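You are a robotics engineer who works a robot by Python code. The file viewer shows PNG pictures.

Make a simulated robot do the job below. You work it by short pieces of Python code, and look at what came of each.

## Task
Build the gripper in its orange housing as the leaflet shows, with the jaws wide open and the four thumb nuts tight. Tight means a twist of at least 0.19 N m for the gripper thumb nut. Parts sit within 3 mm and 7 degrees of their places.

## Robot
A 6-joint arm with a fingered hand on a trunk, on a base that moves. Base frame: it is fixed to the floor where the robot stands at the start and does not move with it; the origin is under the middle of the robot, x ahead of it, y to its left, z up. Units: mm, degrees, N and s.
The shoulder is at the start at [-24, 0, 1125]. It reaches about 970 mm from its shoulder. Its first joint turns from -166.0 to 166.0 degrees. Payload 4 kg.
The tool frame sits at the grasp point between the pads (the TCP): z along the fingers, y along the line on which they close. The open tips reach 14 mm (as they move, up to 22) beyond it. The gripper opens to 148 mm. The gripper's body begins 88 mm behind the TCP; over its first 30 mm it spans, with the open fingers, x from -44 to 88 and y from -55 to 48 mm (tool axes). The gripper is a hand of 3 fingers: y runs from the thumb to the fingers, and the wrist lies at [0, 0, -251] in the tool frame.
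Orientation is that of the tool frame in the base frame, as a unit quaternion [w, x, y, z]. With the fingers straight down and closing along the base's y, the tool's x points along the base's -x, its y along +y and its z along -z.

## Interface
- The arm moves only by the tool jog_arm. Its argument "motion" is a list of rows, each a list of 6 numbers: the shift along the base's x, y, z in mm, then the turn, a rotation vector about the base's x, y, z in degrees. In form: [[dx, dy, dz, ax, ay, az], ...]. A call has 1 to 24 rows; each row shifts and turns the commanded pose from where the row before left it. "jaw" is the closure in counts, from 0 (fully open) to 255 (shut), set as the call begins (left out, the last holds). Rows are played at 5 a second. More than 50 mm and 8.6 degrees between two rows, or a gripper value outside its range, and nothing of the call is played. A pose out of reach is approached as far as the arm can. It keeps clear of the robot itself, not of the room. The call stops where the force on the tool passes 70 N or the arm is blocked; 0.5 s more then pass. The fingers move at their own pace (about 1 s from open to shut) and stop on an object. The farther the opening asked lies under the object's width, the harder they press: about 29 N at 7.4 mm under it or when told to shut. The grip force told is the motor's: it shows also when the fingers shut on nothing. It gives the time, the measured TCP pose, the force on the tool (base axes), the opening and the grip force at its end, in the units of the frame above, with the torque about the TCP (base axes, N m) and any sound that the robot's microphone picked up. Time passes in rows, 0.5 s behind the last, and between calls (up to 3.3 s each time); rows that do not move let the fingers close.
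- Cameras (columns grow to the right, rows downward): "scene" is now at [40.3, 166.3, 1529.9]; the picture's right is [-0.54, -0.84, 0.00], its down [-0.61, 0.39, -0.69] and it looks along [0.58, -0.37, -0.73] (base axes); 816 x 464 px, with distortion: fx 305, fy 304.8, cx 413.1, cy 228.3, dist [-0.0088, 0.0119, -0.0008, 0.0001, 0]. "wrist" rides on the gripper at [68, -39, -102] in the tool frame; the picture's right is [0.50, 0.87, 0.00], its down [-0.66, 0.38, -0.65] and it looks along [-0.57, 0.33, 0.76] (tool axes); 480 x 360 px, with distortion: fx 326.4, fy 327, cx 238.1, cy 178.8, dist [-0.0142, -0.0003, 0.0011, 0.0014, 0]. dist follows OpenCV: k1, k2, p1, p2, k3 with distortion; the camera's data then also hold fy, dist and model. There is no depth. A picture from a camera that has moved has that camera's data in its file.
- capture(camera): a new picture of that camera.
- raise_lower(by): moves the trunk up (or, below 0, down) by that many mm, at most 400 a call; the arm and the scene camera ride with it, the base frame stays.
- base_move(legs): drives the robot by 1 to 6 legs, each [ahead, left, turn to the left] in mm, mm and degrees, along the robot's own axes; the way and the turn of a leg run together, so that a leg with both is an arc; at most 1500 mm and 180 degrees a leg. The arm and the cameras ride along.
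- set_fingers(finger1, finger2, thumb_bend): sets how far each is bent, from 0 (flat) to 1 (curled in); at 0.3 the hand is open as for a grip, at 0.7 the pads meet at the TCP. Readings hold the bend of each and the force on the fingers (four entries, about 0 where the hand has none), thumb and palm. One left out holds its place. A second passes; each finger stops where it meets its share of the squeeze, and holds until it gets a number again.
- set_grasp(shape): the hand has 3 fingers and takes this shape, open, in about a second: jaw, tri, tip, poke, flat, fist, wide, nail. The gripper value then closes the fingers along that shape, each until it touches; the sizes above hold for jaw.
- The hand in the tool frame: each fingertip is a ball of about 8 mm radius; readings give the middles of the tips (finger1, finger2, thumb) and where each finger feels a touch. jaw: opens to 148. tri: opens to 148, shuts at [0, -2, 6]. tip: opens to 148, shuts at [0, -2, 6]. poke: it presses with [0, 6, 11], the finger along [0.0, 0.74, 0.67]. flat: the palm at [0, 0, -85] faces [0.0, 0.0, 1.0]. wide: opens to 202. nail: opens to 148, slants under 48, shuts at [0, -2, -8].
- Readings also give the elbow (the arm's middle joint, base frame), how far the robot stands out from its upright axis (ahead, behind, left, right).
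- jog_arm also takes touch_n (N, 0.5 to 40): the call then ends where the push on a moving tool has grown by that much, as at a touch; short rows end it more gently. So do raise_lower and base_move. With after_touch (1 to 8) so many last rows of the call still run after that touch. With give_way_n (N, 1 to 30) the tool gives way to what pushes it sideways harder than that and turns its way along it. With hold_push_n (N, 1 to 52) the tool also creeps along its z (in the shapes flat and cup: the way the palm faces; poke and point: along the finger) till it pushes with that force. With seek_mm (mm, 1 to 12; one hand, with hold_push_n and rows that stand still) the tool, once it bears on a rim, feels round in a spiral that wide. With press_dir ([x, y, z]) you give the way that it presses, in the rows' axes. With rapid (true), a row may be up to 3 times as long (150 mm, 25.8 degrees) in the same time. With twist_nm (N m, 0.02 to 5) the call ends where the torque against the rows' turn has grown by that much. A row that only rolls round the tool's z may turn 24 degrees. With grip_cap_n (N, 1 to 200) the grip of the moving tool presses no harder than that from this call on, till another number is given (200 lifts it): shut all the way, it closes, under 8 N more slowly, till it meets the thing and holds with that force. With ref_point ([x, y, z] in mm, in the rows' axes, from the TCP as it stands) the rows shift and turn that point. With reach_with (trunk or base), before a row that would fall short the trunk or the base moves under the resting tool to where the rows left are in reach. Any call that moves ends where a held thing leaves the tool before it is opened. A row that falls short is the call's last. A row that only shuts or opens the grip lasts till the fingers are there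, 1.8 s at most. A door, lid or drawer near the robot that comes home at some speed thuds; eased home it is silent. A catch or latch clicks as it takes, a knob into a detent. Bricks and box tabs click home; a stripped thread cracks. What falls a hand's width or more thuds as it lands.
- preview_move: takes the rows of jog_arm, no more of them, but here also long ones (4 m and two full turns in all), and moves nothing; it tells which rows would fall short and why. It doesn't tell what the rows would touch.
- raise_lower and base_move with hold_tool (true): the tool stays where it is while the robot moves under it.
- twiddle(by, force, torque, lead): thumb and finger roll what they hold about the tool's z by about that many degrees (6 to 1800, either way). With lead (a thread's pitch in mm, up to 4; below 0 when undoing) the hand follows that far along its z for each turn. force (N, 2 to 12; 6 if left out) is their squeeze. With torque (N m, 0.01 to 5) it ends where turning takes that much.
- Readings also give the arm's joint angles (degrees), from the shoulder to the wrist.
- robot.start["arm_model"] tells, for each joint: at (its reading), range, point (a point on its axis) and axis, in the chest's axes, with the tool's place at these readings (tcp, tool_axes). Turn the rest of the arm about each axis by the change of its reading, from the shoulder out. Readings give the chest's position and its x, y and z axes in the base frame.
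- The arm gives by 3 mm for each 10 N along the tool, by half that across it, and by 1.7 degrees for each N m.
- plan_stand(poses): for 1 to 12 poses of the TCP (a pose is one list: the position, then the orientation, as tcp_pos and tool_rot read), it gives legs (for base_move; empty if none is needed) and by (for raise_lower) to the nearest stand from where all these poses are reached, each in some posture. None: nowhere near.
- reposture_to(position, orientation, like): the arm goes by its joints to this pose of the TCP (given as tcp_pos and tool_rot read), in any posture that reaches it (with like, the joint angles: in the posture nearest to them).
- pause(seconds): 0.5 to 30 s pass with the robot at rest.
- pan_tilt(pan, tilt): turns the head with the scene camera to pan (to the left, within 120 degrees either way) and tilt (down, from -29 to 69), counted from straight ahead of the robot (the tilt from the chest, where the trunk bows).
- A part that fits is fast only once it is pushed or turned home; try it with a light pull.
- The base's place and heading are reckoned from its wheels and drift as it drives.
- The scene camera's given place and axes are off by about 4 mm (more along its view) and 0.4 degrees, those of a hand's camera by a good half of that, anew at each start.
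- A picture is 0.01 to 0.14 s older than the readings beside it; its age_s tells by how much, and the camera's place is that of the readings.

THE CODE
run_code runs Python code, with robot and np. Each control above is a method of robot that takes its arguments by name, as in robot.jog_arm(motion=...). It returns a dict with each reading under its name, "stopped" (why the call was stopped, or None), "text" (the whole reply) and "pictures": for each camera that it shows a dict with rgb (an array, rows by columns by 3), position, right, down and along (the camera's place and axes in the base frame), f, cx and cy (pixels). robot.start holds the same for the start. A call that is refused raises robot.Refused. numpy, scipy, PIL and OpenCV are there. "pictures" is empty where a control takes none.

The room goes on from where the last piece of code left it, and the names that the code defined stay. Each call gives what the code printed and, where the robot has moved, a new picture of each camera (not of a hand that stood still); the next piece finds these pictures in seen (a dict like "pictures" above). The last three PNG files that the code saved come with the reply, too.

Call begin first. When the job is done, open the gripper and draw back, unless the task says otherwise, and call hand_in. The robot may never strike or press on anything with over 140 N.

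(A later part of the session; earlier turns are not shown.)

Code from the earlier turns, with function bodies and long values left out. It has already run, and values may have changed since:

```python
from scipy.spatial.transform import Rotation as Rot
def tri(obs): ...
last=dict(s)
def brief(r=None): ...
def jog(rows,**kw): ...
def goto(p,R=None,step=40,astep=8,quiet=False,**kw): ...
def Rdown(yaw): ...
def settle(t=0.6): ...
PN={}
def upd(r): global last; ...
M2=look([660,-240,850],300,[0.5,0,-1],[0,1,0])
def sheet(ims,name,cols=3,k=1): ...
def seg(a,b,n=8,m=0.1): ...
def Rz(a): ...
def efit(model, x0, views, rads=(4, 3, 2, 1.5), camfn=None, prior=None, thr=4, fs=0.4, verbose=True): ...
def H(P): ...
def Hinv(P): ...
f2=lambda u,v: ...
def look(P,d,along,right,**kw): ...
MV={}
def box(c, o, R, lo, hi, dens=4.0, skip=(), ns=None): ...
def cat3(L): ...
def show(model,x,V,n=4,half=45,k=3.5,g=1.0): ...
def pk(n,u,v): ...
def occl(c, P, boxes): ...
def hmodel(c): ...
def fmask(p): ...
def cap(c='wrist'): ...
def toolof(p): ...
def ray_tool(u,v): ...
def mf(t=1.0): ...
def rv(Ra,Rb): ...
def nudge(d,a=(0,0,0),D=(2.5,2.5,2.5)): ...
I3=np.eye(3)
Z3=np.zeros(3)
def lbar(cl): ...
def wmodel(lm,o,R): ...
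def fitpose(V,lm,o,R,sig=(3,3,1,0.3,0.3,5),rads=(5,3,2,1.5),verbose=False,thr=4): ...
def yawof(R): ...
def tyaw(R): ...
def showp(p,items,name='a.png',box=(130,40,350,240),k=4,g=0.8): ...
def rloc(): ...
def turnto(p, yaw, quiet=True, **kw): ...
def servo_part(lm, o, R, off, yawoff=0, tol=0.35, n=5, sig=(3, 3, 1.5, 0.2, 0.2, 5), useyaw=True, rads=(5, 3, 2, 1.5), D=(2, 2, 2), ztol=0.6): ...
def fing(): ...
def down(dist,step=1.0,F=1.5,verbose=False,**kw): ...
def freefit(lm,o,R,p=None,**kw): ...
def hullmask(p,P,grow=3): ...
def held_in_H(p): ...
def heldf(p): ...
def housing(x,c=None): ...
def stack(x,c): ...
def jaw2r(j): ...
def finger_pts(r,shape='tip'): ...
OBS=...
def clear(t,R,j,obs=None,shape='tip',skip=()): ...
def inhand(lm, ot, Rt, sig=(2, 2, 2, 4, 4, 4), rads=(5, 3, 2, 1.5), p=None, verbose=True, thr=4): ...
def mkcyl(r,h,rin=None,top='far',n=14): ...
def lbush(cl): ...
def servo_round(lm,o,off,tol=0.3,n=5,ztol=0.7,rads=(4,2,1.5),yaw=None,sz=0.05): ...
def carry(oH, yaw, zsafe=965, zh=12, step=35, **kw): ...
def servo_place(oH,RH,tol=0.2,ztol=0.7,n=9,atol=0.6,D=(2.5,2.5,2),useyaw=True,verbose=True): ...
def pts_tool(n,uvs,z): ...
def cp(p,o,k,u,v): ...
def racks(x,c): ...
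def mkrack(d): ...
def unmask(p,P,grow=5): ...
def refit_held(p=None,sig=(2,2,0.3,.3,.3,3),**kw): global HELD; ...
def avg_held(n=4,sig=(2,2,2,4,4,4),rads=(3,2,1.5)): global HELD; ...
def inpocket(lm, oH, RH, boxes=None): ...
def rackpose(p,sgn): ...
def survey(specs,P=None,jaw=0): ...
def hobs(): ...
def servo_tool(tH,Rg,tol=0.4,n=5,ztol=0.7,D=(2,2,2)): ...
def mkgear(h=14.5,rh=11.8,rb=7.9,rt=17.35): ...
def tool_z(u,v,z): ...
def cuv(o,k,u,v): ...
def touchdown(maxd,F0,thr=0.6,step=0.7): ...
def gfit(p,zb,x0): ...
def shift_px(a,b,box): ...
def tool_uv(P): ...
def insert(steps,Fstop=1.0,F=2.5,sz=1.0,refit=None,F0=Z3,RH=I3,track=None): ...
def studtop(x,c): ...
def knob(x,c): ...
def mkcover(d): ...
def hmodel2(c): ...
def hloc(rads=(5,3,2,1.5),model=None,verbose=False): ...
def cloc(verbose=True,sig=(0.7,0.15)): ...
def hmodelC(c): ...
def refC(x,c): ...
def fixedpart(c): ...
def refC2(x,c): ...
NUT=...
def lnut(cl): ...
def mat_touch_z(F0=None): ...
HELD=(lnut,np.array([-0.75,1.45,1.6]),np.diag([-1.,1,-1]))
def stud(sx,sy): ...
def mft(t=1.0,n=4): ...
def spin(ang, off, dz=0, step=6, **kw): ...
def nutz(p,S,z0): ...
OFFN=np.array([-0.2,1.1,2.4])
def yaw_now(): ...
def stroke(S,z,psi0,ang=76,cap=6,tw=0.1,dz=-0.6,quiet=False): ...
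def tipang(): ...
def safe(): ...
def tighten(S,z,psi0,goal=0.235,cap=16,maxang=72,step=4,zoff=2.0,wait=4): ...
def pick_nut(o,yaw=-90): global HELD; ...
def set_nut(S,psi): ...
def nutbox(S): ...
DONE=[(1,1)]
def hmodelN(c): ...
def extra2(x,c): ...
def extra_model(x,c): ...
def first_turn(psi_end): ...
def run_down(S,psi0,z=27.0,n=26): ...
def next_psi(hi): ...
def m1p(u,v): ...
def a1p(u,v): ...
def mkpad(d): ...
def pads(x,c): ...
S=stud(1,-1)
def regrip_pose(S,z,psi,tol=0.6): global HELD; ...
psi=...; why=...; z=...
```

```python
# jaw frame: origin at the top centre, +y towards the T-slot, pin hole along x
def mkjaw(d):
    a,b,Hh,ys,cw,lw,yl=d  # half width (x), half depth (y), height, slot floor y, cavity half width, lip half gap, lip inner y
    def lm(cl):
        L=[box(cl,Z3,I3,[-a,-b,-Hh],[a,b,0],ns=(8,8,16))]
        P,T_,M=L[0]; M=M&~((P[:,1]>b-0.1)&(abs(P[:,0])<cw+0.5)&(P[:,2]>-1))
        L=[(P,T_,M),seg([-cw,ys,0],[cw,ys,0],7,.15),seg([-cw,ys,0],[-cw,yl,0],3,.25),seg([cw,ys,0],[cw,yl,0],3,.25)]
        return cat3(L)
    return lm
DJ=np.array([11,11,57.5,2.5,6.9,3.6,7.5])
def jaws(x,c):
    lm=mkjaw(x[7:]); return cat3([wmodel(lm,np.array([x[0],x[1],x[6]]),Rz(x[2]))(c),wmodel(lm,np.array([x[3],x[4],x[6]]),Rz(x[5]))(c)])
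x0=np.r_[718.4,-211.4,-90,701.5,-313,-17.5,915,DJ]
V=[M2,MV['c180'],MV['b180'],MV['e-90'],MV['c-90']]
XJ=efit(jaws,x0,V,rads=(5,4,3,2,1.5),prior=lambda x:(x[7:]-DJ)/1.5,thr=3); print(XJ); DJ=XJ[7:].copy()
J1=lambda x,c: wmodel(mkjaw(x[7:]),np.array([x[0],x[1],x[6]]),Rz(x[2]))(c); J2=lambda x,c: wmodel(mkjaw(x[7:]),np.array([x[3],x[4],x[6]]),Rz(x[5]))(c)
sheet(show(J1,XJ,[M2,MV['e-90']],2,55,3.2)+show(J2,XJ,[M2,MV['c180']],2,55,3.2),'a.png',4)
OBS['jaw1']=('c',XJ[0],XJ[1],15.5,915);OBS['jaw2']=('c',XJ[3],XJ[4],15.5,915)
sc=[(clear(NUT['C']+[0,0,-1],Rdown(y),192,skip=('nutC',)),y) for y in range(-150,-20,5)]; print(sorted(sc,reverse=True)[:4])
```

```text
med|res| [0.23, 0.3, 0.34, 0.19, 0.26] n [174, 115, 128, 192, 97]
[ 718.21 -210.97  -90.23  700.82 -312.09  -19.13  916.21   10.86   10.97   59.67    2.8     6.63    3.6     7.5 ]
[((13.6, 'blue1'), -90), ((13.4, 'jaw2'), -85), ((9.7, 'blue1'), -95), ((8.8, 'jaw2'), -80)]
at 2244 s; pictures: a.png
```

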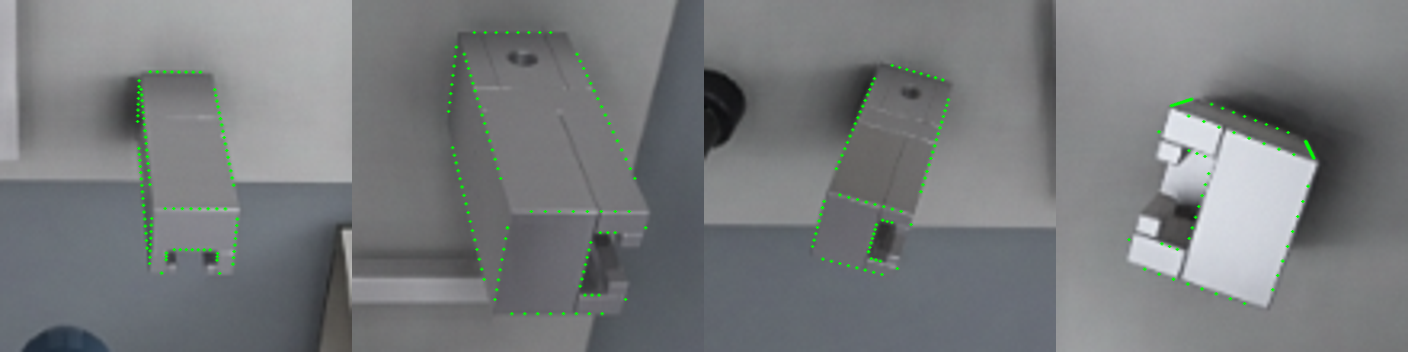

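```python
p=pick_nut(NUT['C']+[0,0,0.7],-90); OBS.pop('nutC')
S=stud(-1,1); p=set_nut(S,-115)
```

```text
>> out of reach, approached as far as the arm can: row 9 (row 9: the arm is stretched; short by 13.0 mm and 1.0 degrees)
  >> out of reach, approached as far as the arm can: row 3 (row 3: the arm is stretched; short by 31.0 mm and 0.0 degrees)
 servo [ 639.87 -296.36  872.56] d [  3.43  -5.05 -34.8 ] a [0. 0. 0.]
  >> out of reach, approached as far as the arm can: row 1 (row 1: the arm is stretched; short by 23.0 mm and 0.0 degrees)
 servo [ 639.39 -295.85  872.51] d [  3.3   -4.65 -23.45] a [0. 0. 0.]
  >> out of reach, approached as far as the arm can: row 1 (row 1: the arm is stretched; short by 11.0 mm and 0.0 degrees)
 servo [ 639.29 -296.37  871.82] d [  2.36  -3.7  -12.06] a [0. 0. 0.]
  >> out of reach, approached as far as the arm can: row 1 (row 1: the arm is stretched; short by 9.0 mm and 0.0 degrees)
 servo [ 639.33 -296.68  872.71] d [  2.4   -3.94 -10.15] a [0. 0. 0.]
 touch after 7.8 F [ 0.03 -0.15  0.4 ] tcp [637.6, -293.1, 879.9] ff [0.0, 0.1, 0.0, 0.0, 0.0, 0.0]
  med|res| [0.5] n [41]
 in hand [-0.21  1.39 -1.1 ] rot vs before [-0. -0.  0.] part z in tool [-0.004, -0.004, -1.0]
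 rise 2.6510234002943163 (array([ 0.09, -4.08]), 0.94)
   op 16.3 gf 4.8 ff [4.7, 3.9, 0.0, 0.0, 1.9, 0.1] tips [[12.1, 5.8, 4.7], [-12.5, 5.7, 4.9], [-0.5, -13.3, 4.6]] touch [[9.3, 5.2, 13.7], [-10.2, 6.8, 12.5], [-1.3, -12.5, 13.2]]
  med|res| [0.1] n [4]
 in hand [-0.32 -0.5   1.55] rot vs before [ 0. -0.  0.] part z in tool [-0.004, -0.004, -1.0]
  >> out of reach, approached as far as the arm can: row 3 (row 3: the arm is stretched; short by 10.0 mm and 0.0 degrees)
  >> stopped in row 3: the held thing left the tool; the commanded pose is now the measured one
 place err [-0.26 -0.13 -0.23] ang [-0.1   0.03  0.  ] [2.01, 0.74, 0.11, 3.42, 0.74, 0.55, 0.29]
  >> stopped in row 2: the force on the tool changed by as much as was asked; the commanded pose now lies on the row's line, as far along as the tool got
  part [-24.59  83.78  39.79] [-0.02  0.05 -0.01] F [-1.32 -0.53 -1.77] ff [0.1, 0.0, 0.0]
at 2304 s; pictures: scene, wrist
```

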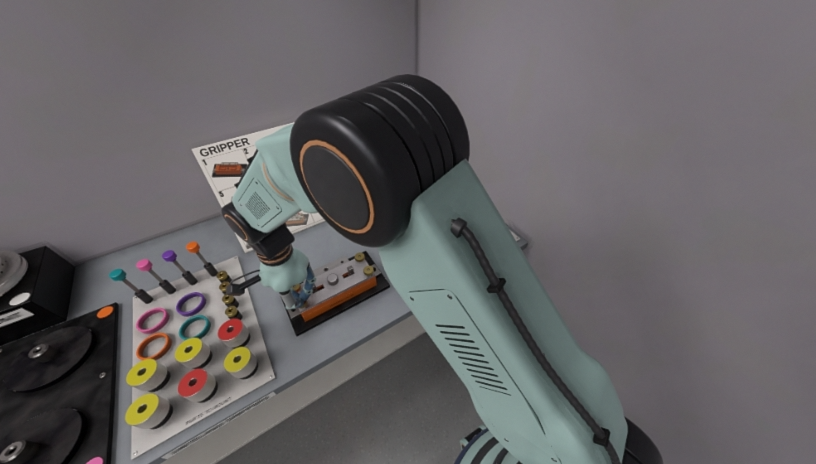

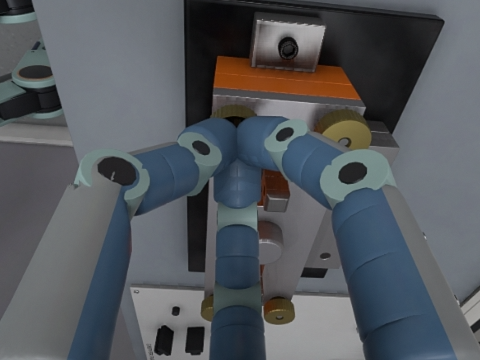

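```python
print(mf(),last['tcp_pos']); fing()
HELD=None
r=jog([[0,0,2,0,0,0]]*4,touch_n=3); print(mf()); r=jog([[0,0,5,0,0,0]]*3); jog([[0]*6]*5,jaw=150); settle()
p=hloc(); print(Hinv(p['t']))
showp(p,[wmodel(lnut,H(S+[0,0,27]),I3)],box=(140,20,380,200),k=4)
```

```text
[-0.04  0.16  0.35] [479.7, 182.0, 945.3]
   op 0.0 gf 4.9 ff [0.0, 0.0, 0.1, 0.1, 0.1, 0.0] tips [[6.0, 4.0, 5.3], [-6.0, 4.1, 6.3], [0.1, -7.1, 5.6]] touch [None, [-10.1, 4.2, 14.6], [0.7, -13.0, 13.3]]
[ 0.12 -0.23  0.2 ]
[-25.75  83.24  64.46]
at 2310 s; pictures: scene, wrist, a.png
```

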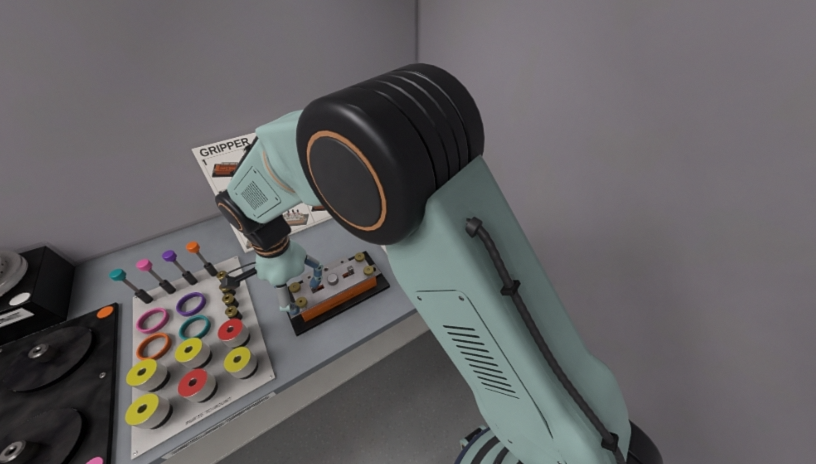

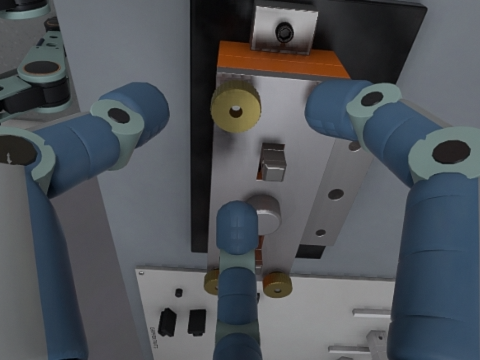

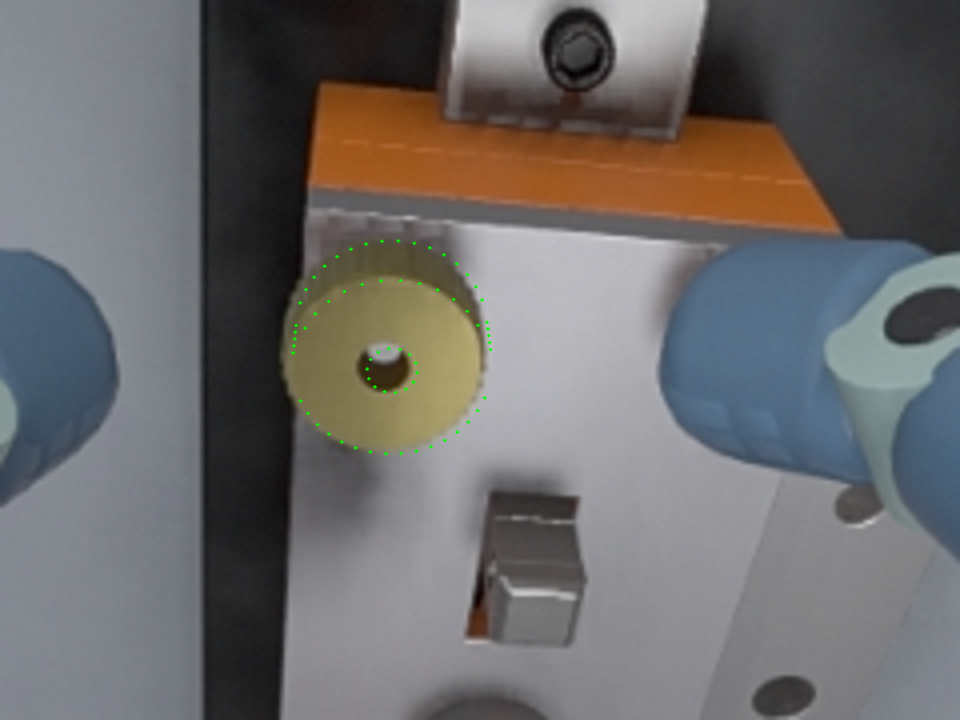

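```python
import inspect
jog([[0]*6]*3,jaw=203); settle()
HELD=(lnut,OFFN,np.diag([-1.,1,-1])); HELD=None
p=hloc(); z=nutz(p,S,27.0); print(z,Hinv(p['t']),yaw_now())
Rg=Rdown(-110)
goto(H(S+[0,0,z+10])-Rg@OFFN,Rg,step=10,touch_n=4); settle()
p=hloc(); z=nutz(p,S,z); print(z,Hinv(p['t']))
d=H(S+[0,0,z+10])-Rg@OFFN-p['t']; nudge(d)
down(10,step=2,F=3); brief()
z,d,p=regrip_pose(S,z,-110); print(z,d)
showp(p,[wmodel(lnut,H(S+[0,0,z]),I3)],box=(100,20,380,260),k=3)
```

```text
26.596547525922688 [-25.63  83.11  64.51] -114.90796081053729
t 2313.9 p [477.1 183.8 943.6] z [0.0, 0.0, -1.0] y [0.941, -0.339, 0.0] F [-0.2, 0.4, -0.9] T [0.0, 0.02, 0.03] op 30.1 gf 0.2 stop None
26.7756946593139 [-25.89  84.09  39.4 ]
t 2317.5 p [475.1 183.4 932.5] z [-0.003, 0.0, -1.0] y [0.94, -0.341, -0.003] F [-0.4, -0.6, 0.6] T [-0.02, 0.02, 0.01] op 30.1 gf 0.0 stop None
27.102407074481334 [-0.1   0.39  0.04]
at 2321 s; pictures: scene, wrist, a.png
```

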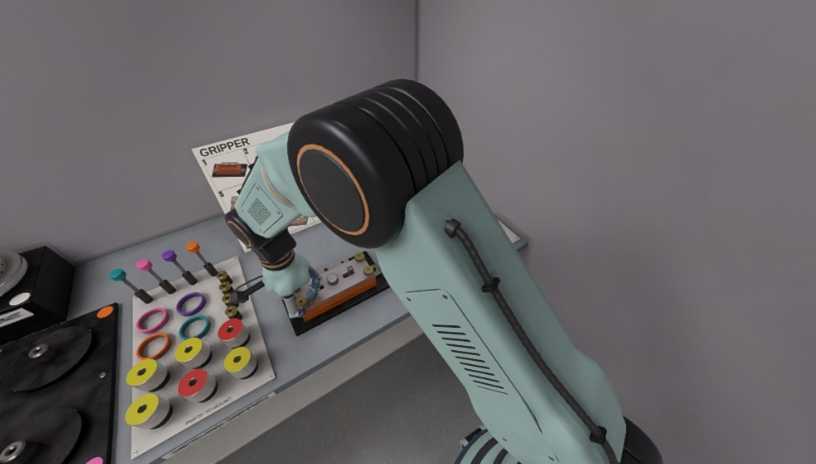

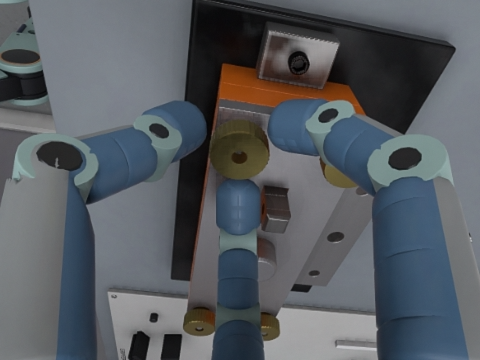

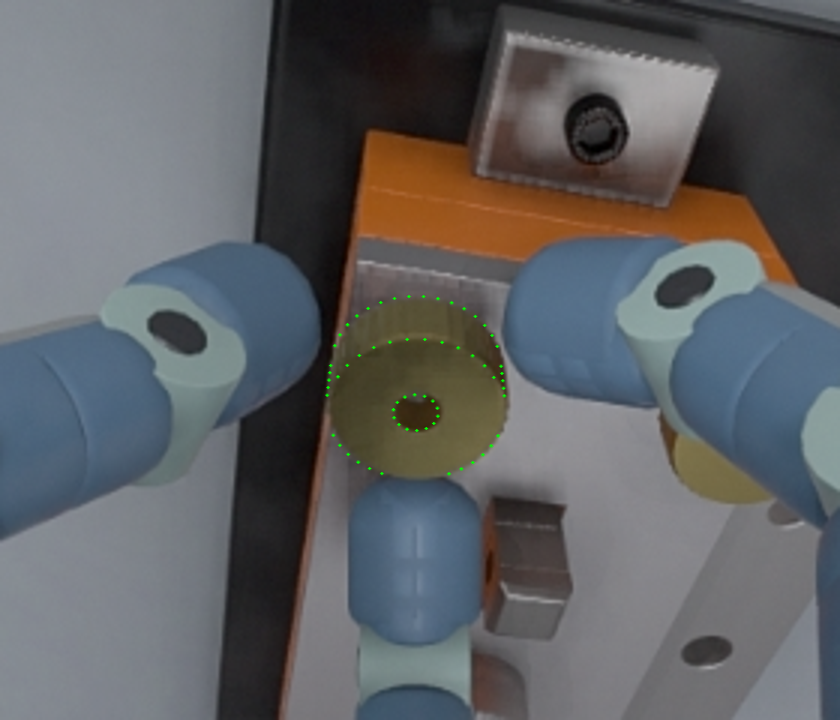

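```python
z,st=stroke(S,z,-110,dz=-1.0,tw=0.07)
z,st=stroke(S,z,-110,dz=-1.0,tw=0.07)
z,st=stroke(S,z,-110,dz=-0.8,tw=0.07)
z,st=stroke(S,z,-110,dz=-0.6,tw=0.07)
z,st=stroke(S,z,-110,dz=-0.6,tw=0.07)
p=hloc(); showp(p,[wmodel(lnut,H(S+[0,0,z]),I3)],box=(100,20,380,260),k=3)
```

```text
top 27.08 turned 76 F [ 1.06 -0.06  2.09] Tz -0.005 
top 26.66 turned 76 F [ 0.68 -0.28  1.68] Tz 0.035 
top 26.96 turned 76 F [ 0.03 -0.1   2.34] Tz 0.035 
top 26.60 turned 76 F [ 0.22 -0.05  0.03] Tz 0.025 
top 26.15 turned 76 F [ 0.24 -0.07  0.05] Tz 0.020
at 2381 s; pictures: scene, wrist, a.png
```

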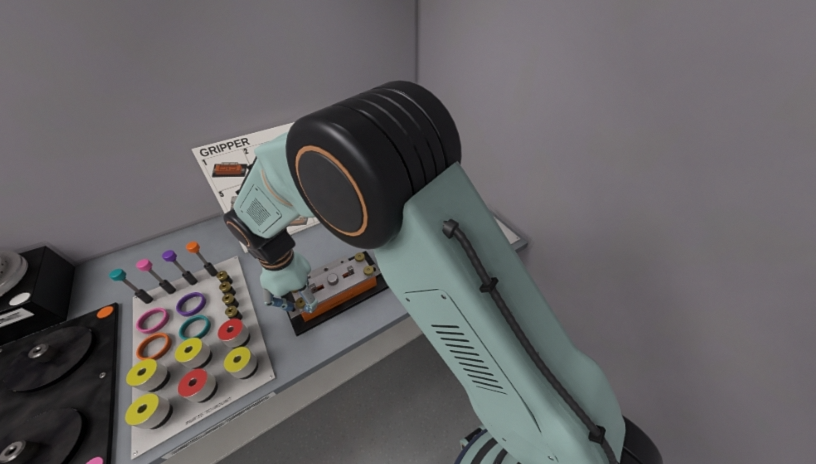

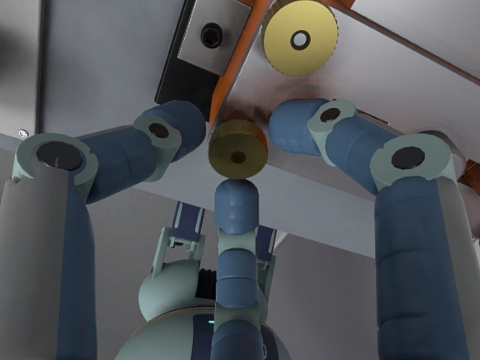

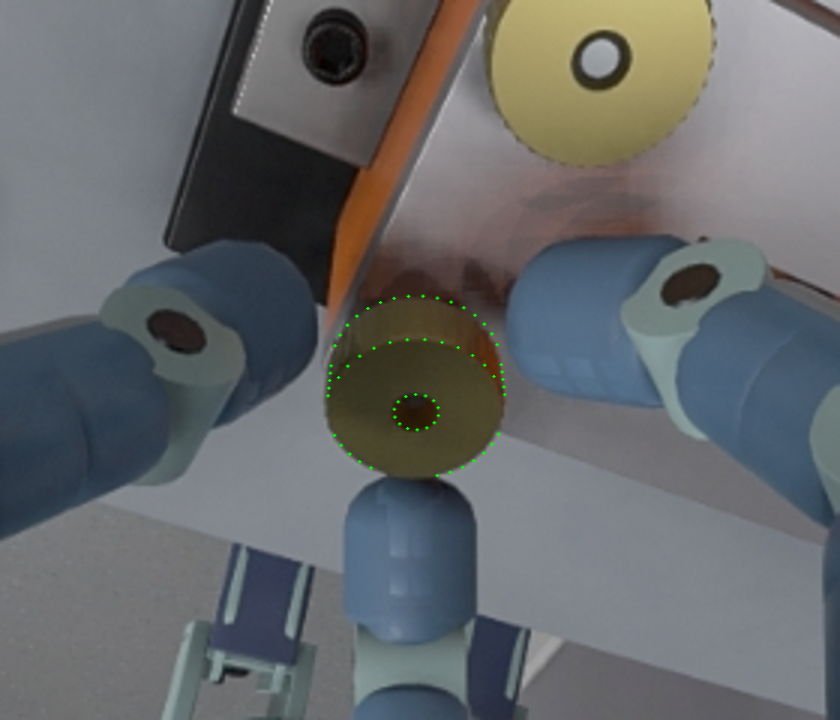

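```python
z=run_down(S,-110,z=z); print(z,yaw_now())
p=hloc(); showp(p,[wmodel(lnut,H(S+[0,0,z]),I3)],box=(100,20,380,260),k=3)
```

```text
26.3 25.8 25.9 25.5 25.0 25.3 24.9 25.0 24.7 24.2 24.3 23.7 23.6 23.4 top 23.21 turned 76 F [0.33 0.2  0.11] Tz 0.060 
  >> stopped in row 7: the torque grew by the amount asked; the commanded pose is now the measured one
top 23.25 turned 37 F [0.61 0.04 0.15] Tz 0.080 stopped in row 7: the torque grew by the amount asked; the commanded pose is now the measured one
23.25472822407005 -147.11715315293466
at 2595 s; pictures: scene, wrist, a.png
```

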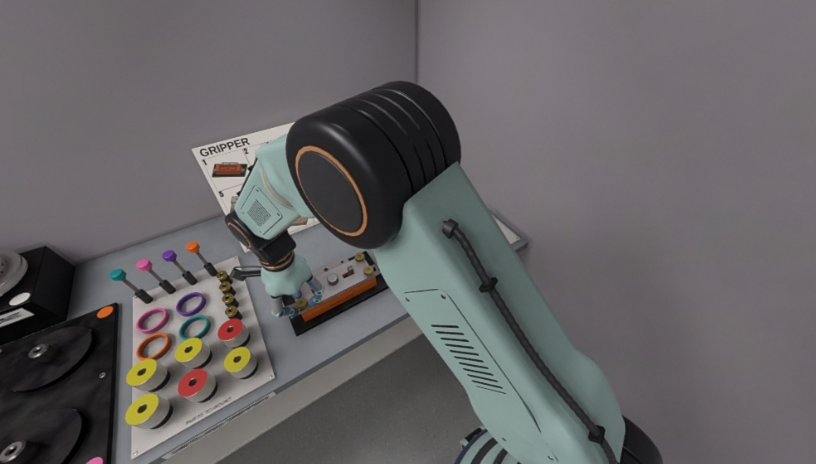

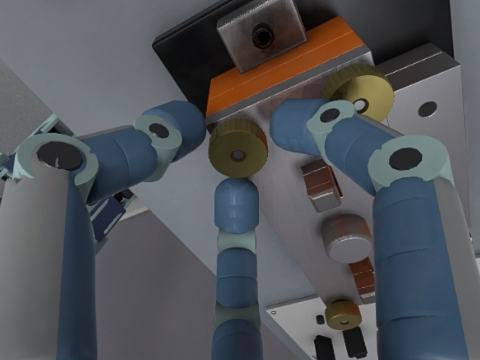

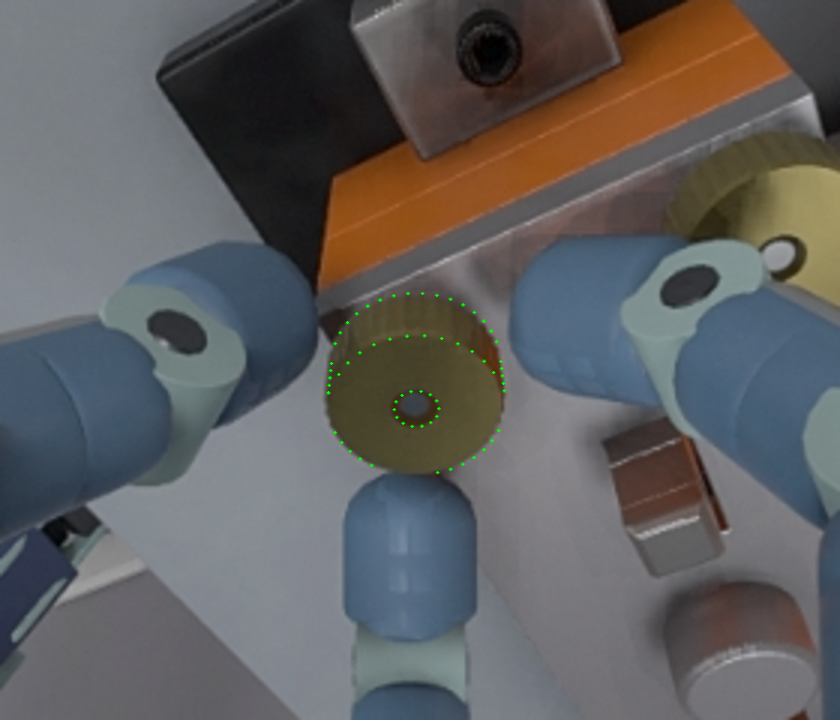

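```python
psi=next_psi(-108); print(psi)
z,best,why=tighten(S,z,psi,goal=0.24,cap=15,maxang=psi+188,step=4,wait=7)
print(best,why)
```

```text
-112.11715315293466
top 22.58 gripped F [ 0.29 -0.91  0.03] Tz -0.039 [9.9, 10.6, 9.1] [-2.  2.  1.]
[(4, 0.07), (8, 0.104), (12, 0.117), (15, 0.12), (20, 0.157), (24, 0.167), (27, 0.174), (31, 0.19), (36, 0.177), (39, 0.187), (44, 0.19), (48, 0.22), (51, 0.25), ('hold', 0.239)] goal F [-0.25 -0.99  0.02] [14.2, 15.9, 14.4] [-3. -1. -2.]
0.2504166666666667 goal
at 2647 s; pictures: scene, wrist
```

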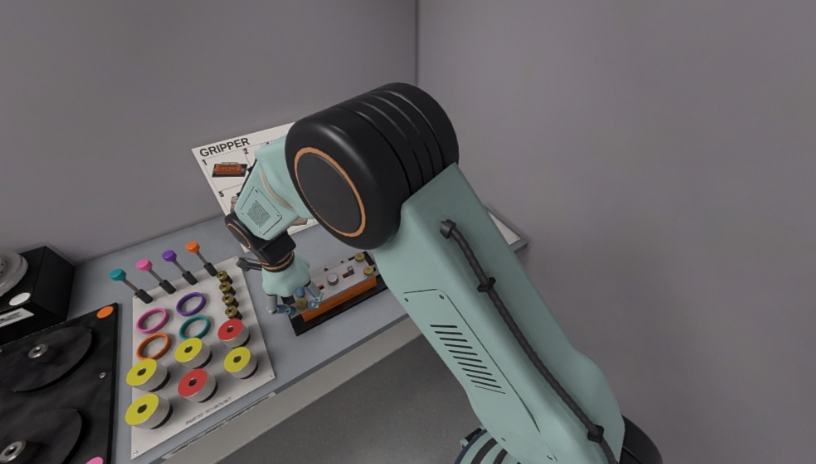

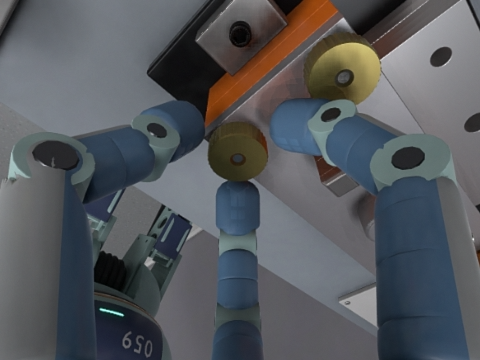

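```python
DONE.append((-1,1))
jog([[0,0,10,0,0,0]]*6); settle(); brief()
print(type(PN), len(PN), [type(x) for x in (PN.values() if isinstance(PN,dict) else PN)][:3])
print(list(PN.keys()) if isinstance(PN,dict) else [np.shape(x) for x in PN])
print(list(MV.keys()))
print(OBS)
```

```text
t 2649.4 p [479.2 182.3 988.5] z [-0.002, -0.002, -1.0] y [0.277, -0.961, 0.002] F [0.1, 0.4, -0.5] T [0.0, 0.02, 0.01] op 31.9 gf 0.1 stop None
<class 'dict'> 10 [<class 'numpy.ndarray'>, <class 'numpy.ndarray'>, <class 'numpy.ndarray'>]
[(0, 1), (0, 2), (0, 3), (1, 3), (1, 2), (1, 0), (2, 0), (2, 1), (2, 2), (2, 3)]
['a180', 'b180', 'c180', 'd180', 'a-90', 'b-90', 'e-90', 'c-90', 'd-90', 'M1', 'M2']
{'yel1': ('c', 560.1, -346.5, 5.9, 891.7), 'yel2': ('c', 559.9, -401.4, 5.9, 891.7), 'blue1': ('c', 630, -346.8, 9, 891), 'blue2': ('c', 630, -401.7, 9, 891), 'green': ('c', 700, -372.3, 10, 898), 'pad1': ('c', np.float64(455.78805603365134), np.float64(-163.72236270646601), 11.5, 886), 'pad2': ('c', np.float64(415.9447503908359), np.float64(-167.80664972752777), 11.5, 886), 'peg': ('c', 431.4, -113.2, 4.5, 867), 'jaw1': ('c', np.float64(718.20617342561), np.float64(-210.9741471933364), 15.5, 915), 'jaw2': ('c', np.float64(700.8183499850959), np.float64(-312.092508796162), 15.5, 915)}
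at 2649 s; pictures: scene, wrist
```

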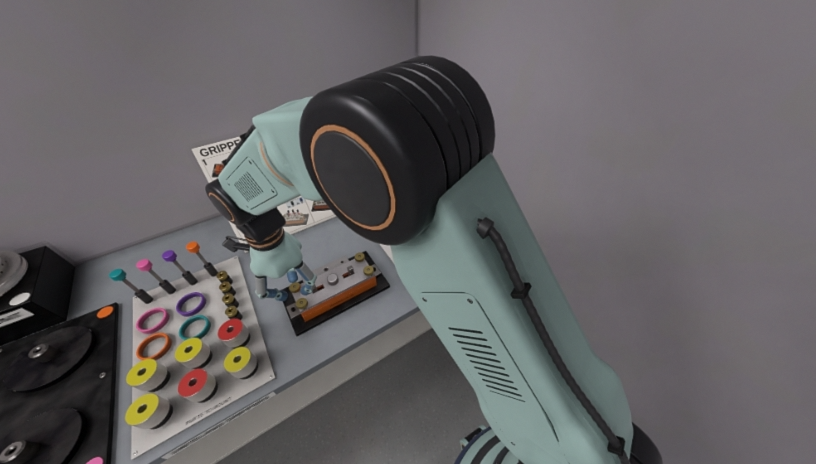

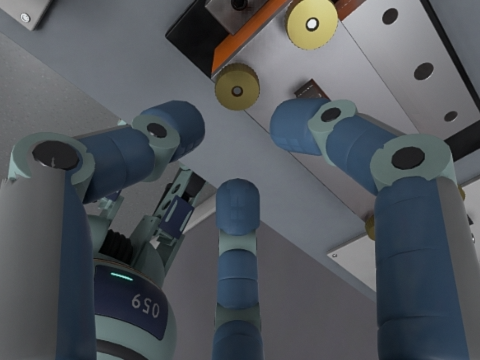

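```python
print({k:v.shape for k,v in PN.items()})
sheet([PN[(1,2)],PN[(1,3)],PN[(2,0)],PN[(2,1)]],'a.png',cols=2,k=1)
sheet([PN[(2,2)],PN[(2,3)]],'b.png',cols=2,k=1)
sheet([MV[k] for k in MV if isinstance(MV[k],dict)][:9],'c.png',cols=3,k=1)
```

```text
{(0, 1): (552, 624, 3), (0, 2): (552, 624, 3), (0, 3): (552, 624, 3), (1, 3): (552, 624, 3), (1, 2): (552, 624, 3), (1, 0): (552, 624, 3), (2, 0): (552, 624, 3), (2, 1): (552, 624, 3), (2, 2): (552, 624, 3), (2, 3): (552, 624, 3)}
at 2649 s; pictures: a.png, b.png, c.png
```

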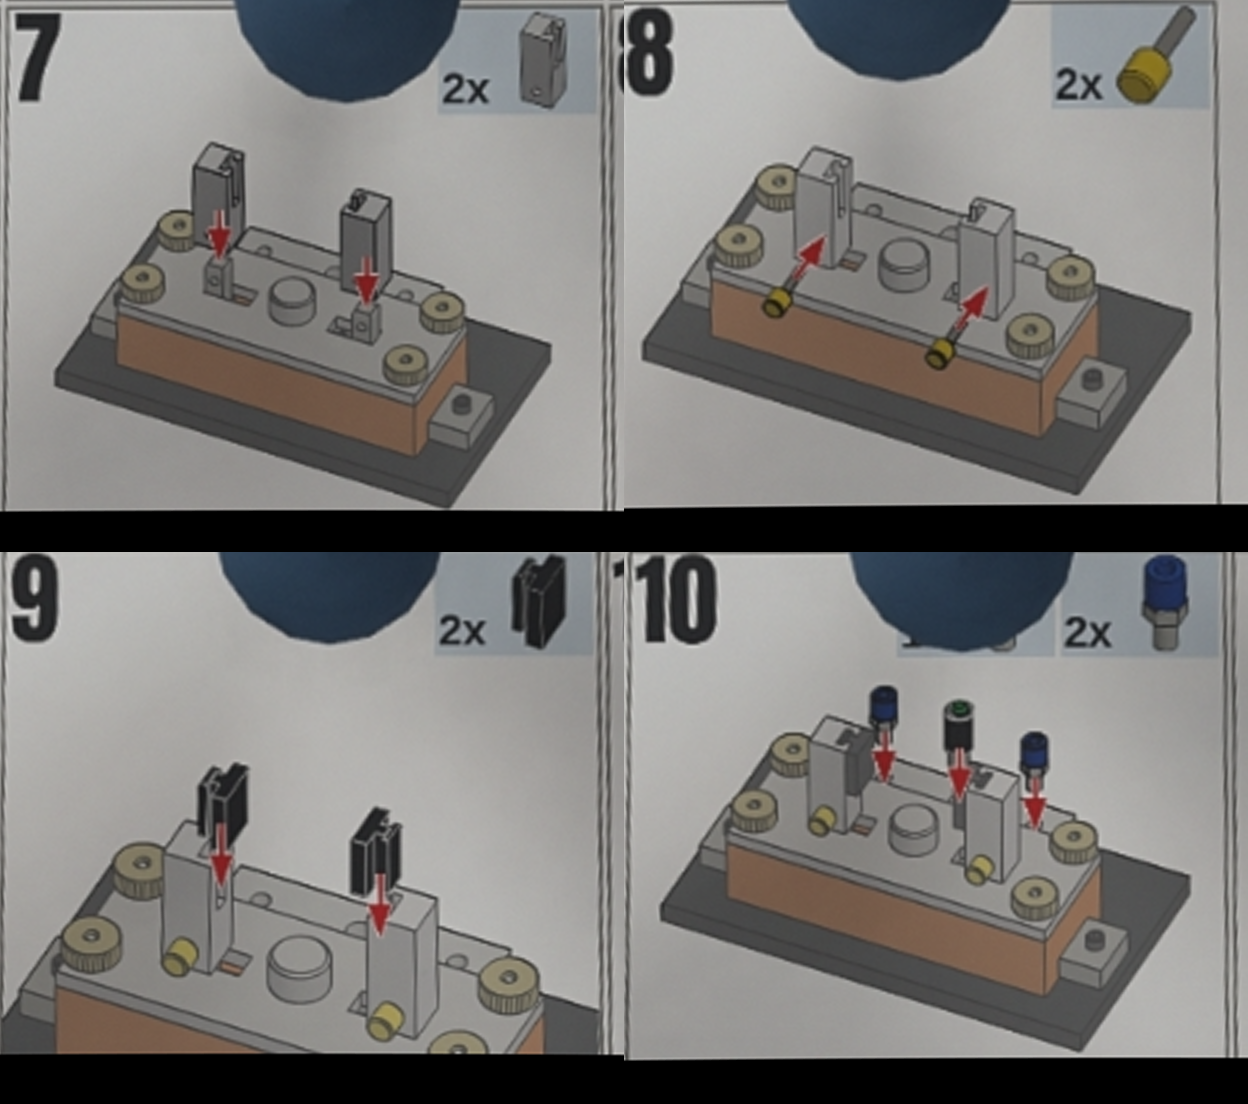

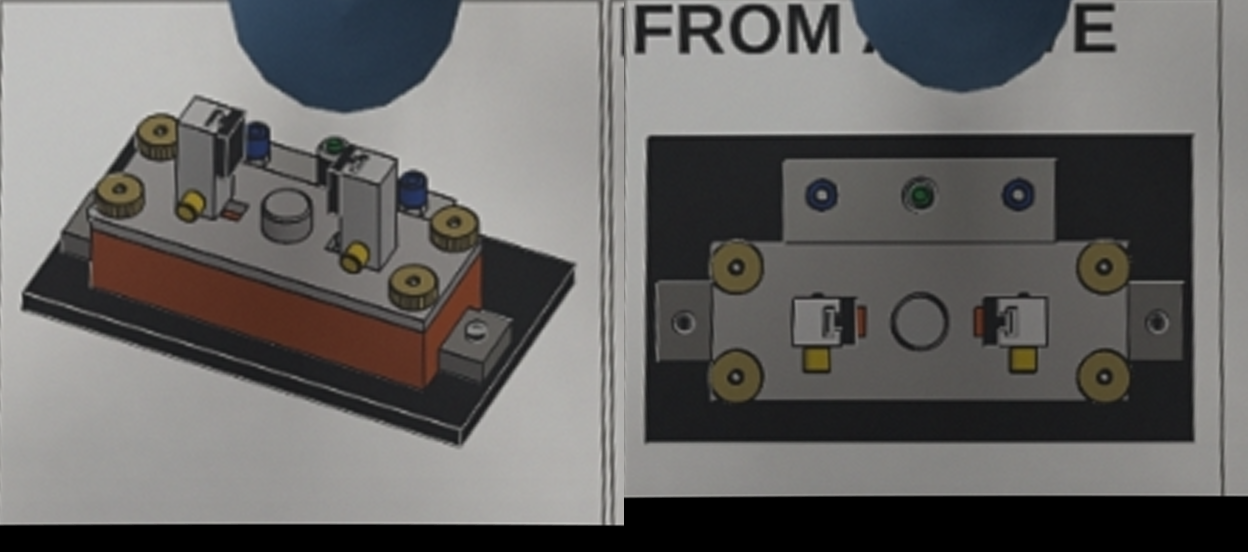

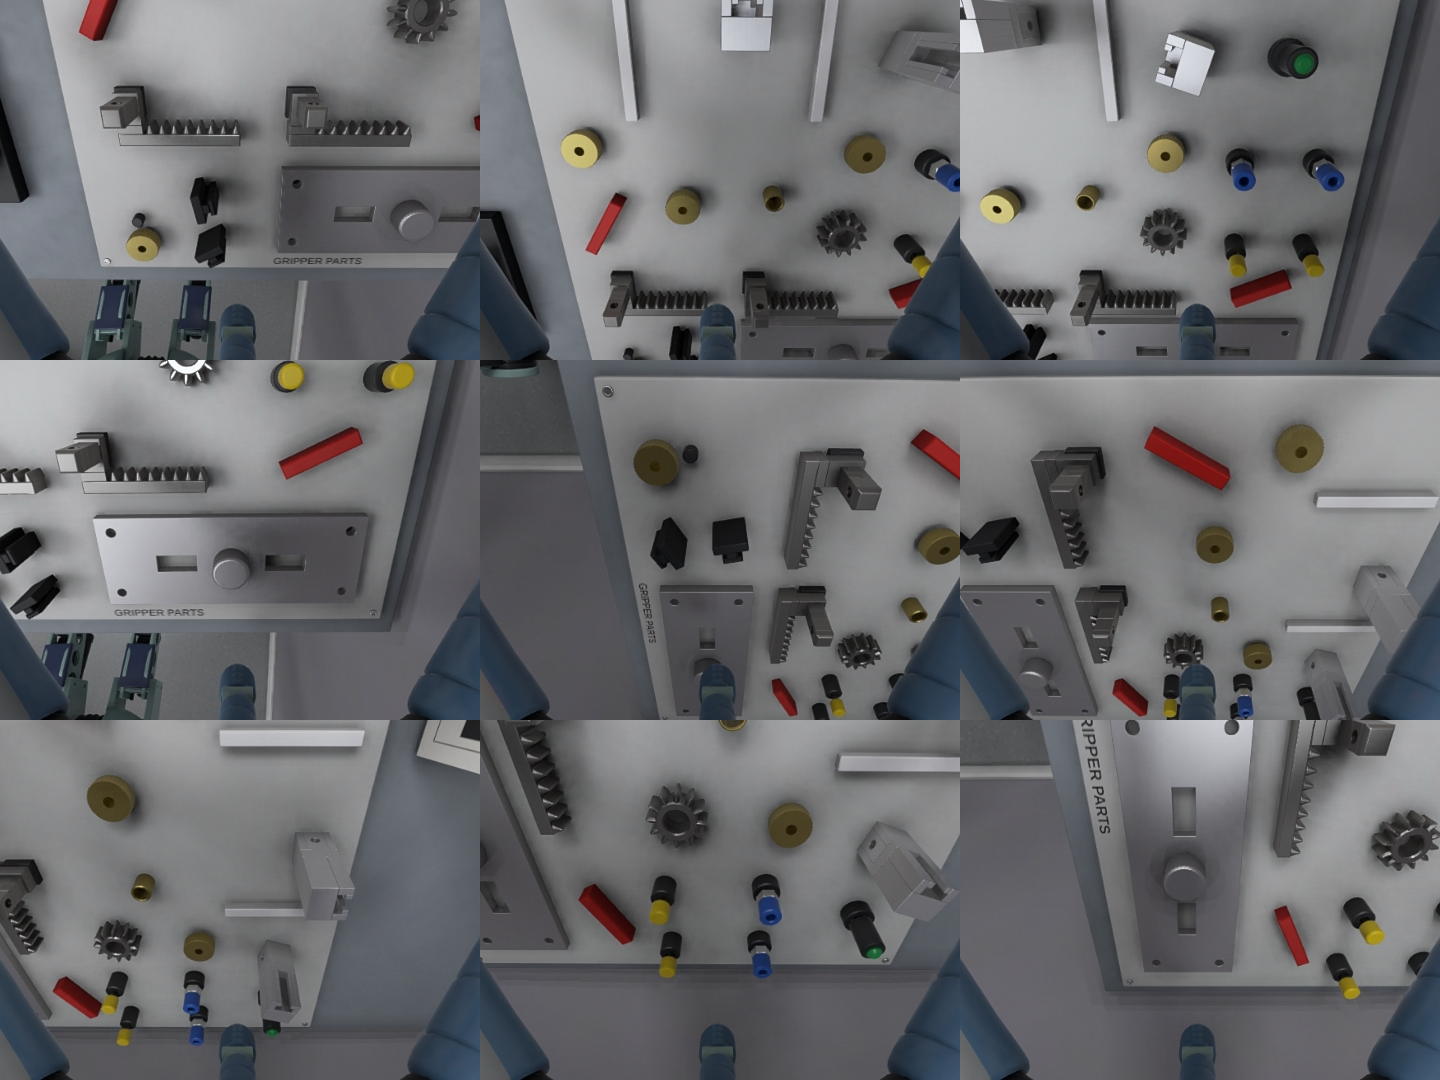

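```python
def R2q(R):
    q=Rot.from_matrix(R).as_quat(); return [float(q[3]),*map(float,q[:3])]
def PP(p,R): return [*map(float,p),*R2q(R)]
def Rpin(u,up,alpha):
    # pin along u (base), lying in the plane of tool z and the camera's side; 'up' = base direction normal to u on the camera's side
    a=np.radians(alpha); e=np.array([np.cos(np.radians(-30)),np.sin(np.radians(-30)),0]); z=np.array([0,0,1.])
    ut=np.cos(a)*z+np.sin(a)*e; wt=-np.sin(a)*z+np.cos(a)*e
    u=np.array(u,float); w=np.array(up,float); w-=u*(u@w); w/=np.linalg.norm(w)
    return np.array([u,w,np.cross(u,w)]).T@np.array([ut,wt,np.cross(ut,wt)])
poses=[PP([718,-211,913],Rdown(-90)),PP([701,-312,913],Rdown(-109)),PP([701,-312,1010],Rdown(-109)),PP([700,-372,895],Rdown(-90)),PP([700,-372,1000],Rdown(-90)),PP([630,-402,890],Rdown(-90)),
 PP(H([0,47,70]),Rdown(-180)),PP(H([-45,47,20]),Rpin([1,0,0],[0,0,1],45)),PP(H([-45,-47,20]),Rpin([1,0,0],[0,0,1],45)),PP([560,-401,888],Rpin([0,0,-1],[-.7,.7,0],45)),PP([416,-168,885],Rdown(-90))]
print(robot.plan_stand(poses=poses)['text'])
for i,q in enumerate(poses): print(i,robot.plan_stand(poses=[q])['text'].replace('\n',' | '))
print(robot.start['arm_model'])
upd(robot.pan_tilt(pan=-40,tilt=69)); a=cap('scene'); upd(robot.pan_tilt(pan=-100,tilt=69)); b=cap('scene');upd(robot.pan_tilt(pan=30,tilt=69)); c=cap('scene')
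sheet([a,b,c],'a.png',cols=2,k=1)
```

```text
legs: [[225.0, -150.0, 0.0], [0.0, 0.0, 15.0]]
by: -200.0
0 legs: [[225.0, 0.0, 0.0]] | by: 0.0
1 legs: [[225.0, -75.0, 0.0]] | by: 0.0
2 legs: [[225.0, -75.0, 0.0]] | by: 0.0
3 legs: [[225.0, -75.0, 0.0]] | by: 0.0
4 legs: [[225.0, -150.0, 0.0]] | by: 0.0
5 legs: [[150.0, -150.0, 0.0]] | by: 0.0
6 legs: [] | by: 0.0
7 legs: [] | by: 0.0
8 legs: [] | by: 0.0
9 legs: [] | by: 0.0
10 legs: [] | by: 0.0
{'at': [-30.24, -8.39, 0.0, 109.76, -4.02, 72.1, -58.73], 'range': [[-164.0, 164.0], [-84.0, 118.0], [0.0, 0.0], [2.0, 147.0], [-164.0, 164.0], [-115.0, 115.0], [-172.0, 172.0]], 'point': [[30.0, 0.0, -167.5], [30.0, 0.0, 0.0], [15.8, -8.3, 111.1], [15.3, -8.6, 375.9], [115.4, 49.8, 391.4], [314.5, 165.9, 345.1], [323.7, 165.9, 275.7]], 'axis': [[0.0, 0.0, -1.0], [-0.5037, 0.8639, 0.0], [0.0, 0.0, 0.0], [-0.5037, 0.8639, 0.0], [0.8469, 0.4938, -0.197], [-0.5144, 0.8548, -0.0687], [0.1324, 0.0, -0.9912]], 'slides': [False, False, False, False, False, False, False], 'tcp': [347.6, 165.9, 96.6], 'tool_axes': [[-0.9912, 0.0001, -0.1324], [0.0001, 1.0, 0.0], [0.1324, 0.0, -0.9912]]}
at 2655 s; pictures: scene, wrist, a.png
```

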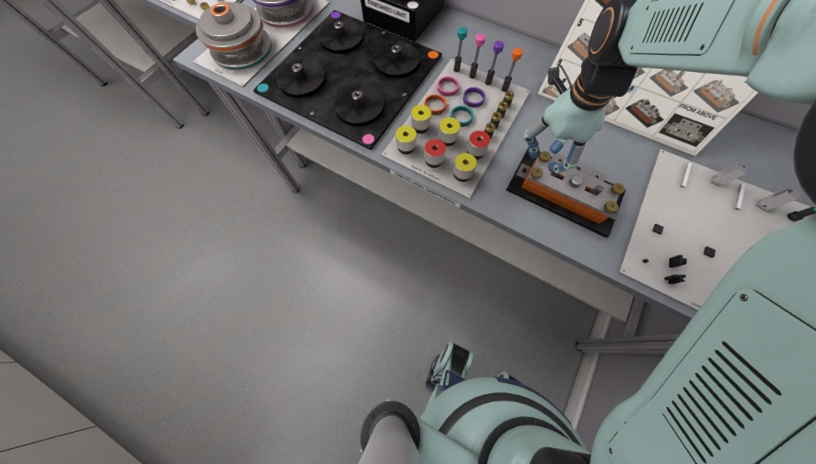

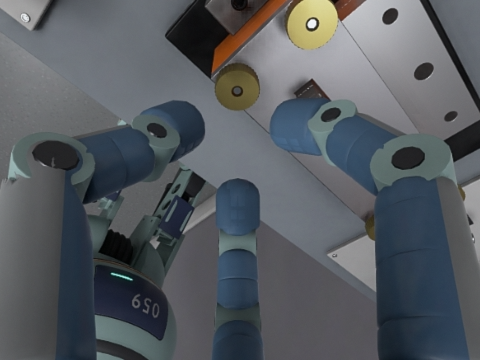

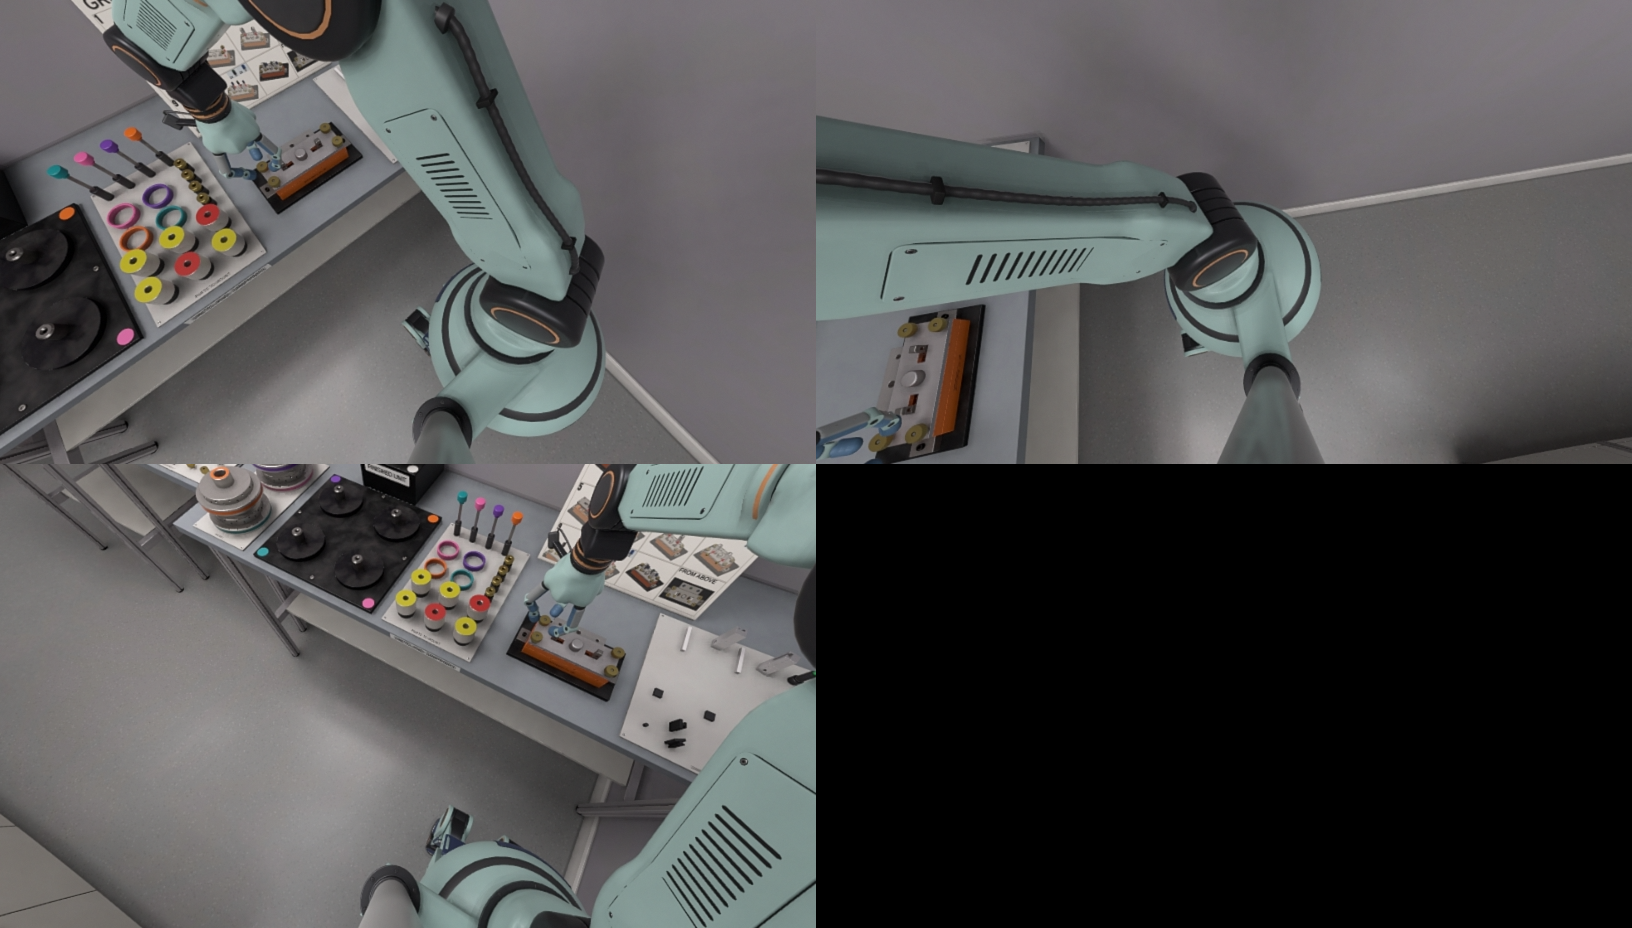

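```python
jog([[0,0,20,0,0,0]]*2,jaw=0)
def lookfrom(pc,P,right,**kw):
    a=np.array(P,float)-pc; d=np.linalg.norm(a); return look(P,d,a,right,**kw)
B1=lookfrom(np.array([420,250,1130.]),[150,50,500],[0,1,0])
B2=lookfrom(np.array([400,-120,1130.]),[150,0,500],[0,1,0])
sheet([B1,B2],'a.png',cols=2,k=2)
brief()
```

```text
>> out of reach, approached as far as the arm can: row 16 (row 16: joint 5 at its end (1 is at the shoulder); short by 5.0 mm and 8.0 degrees)
t 2662.5 p [ 345.9  -98.3 1010.5] z [-0.879, 0.132, -0.459] y [0.291, 0.91, -0.295] F [0.1, -0.1, 0.0] T [0.0, 0.03, 0.0] op 146.9 gf 0.0 stop None
at 2662 s; pictures: scene, wrist, a.png
```

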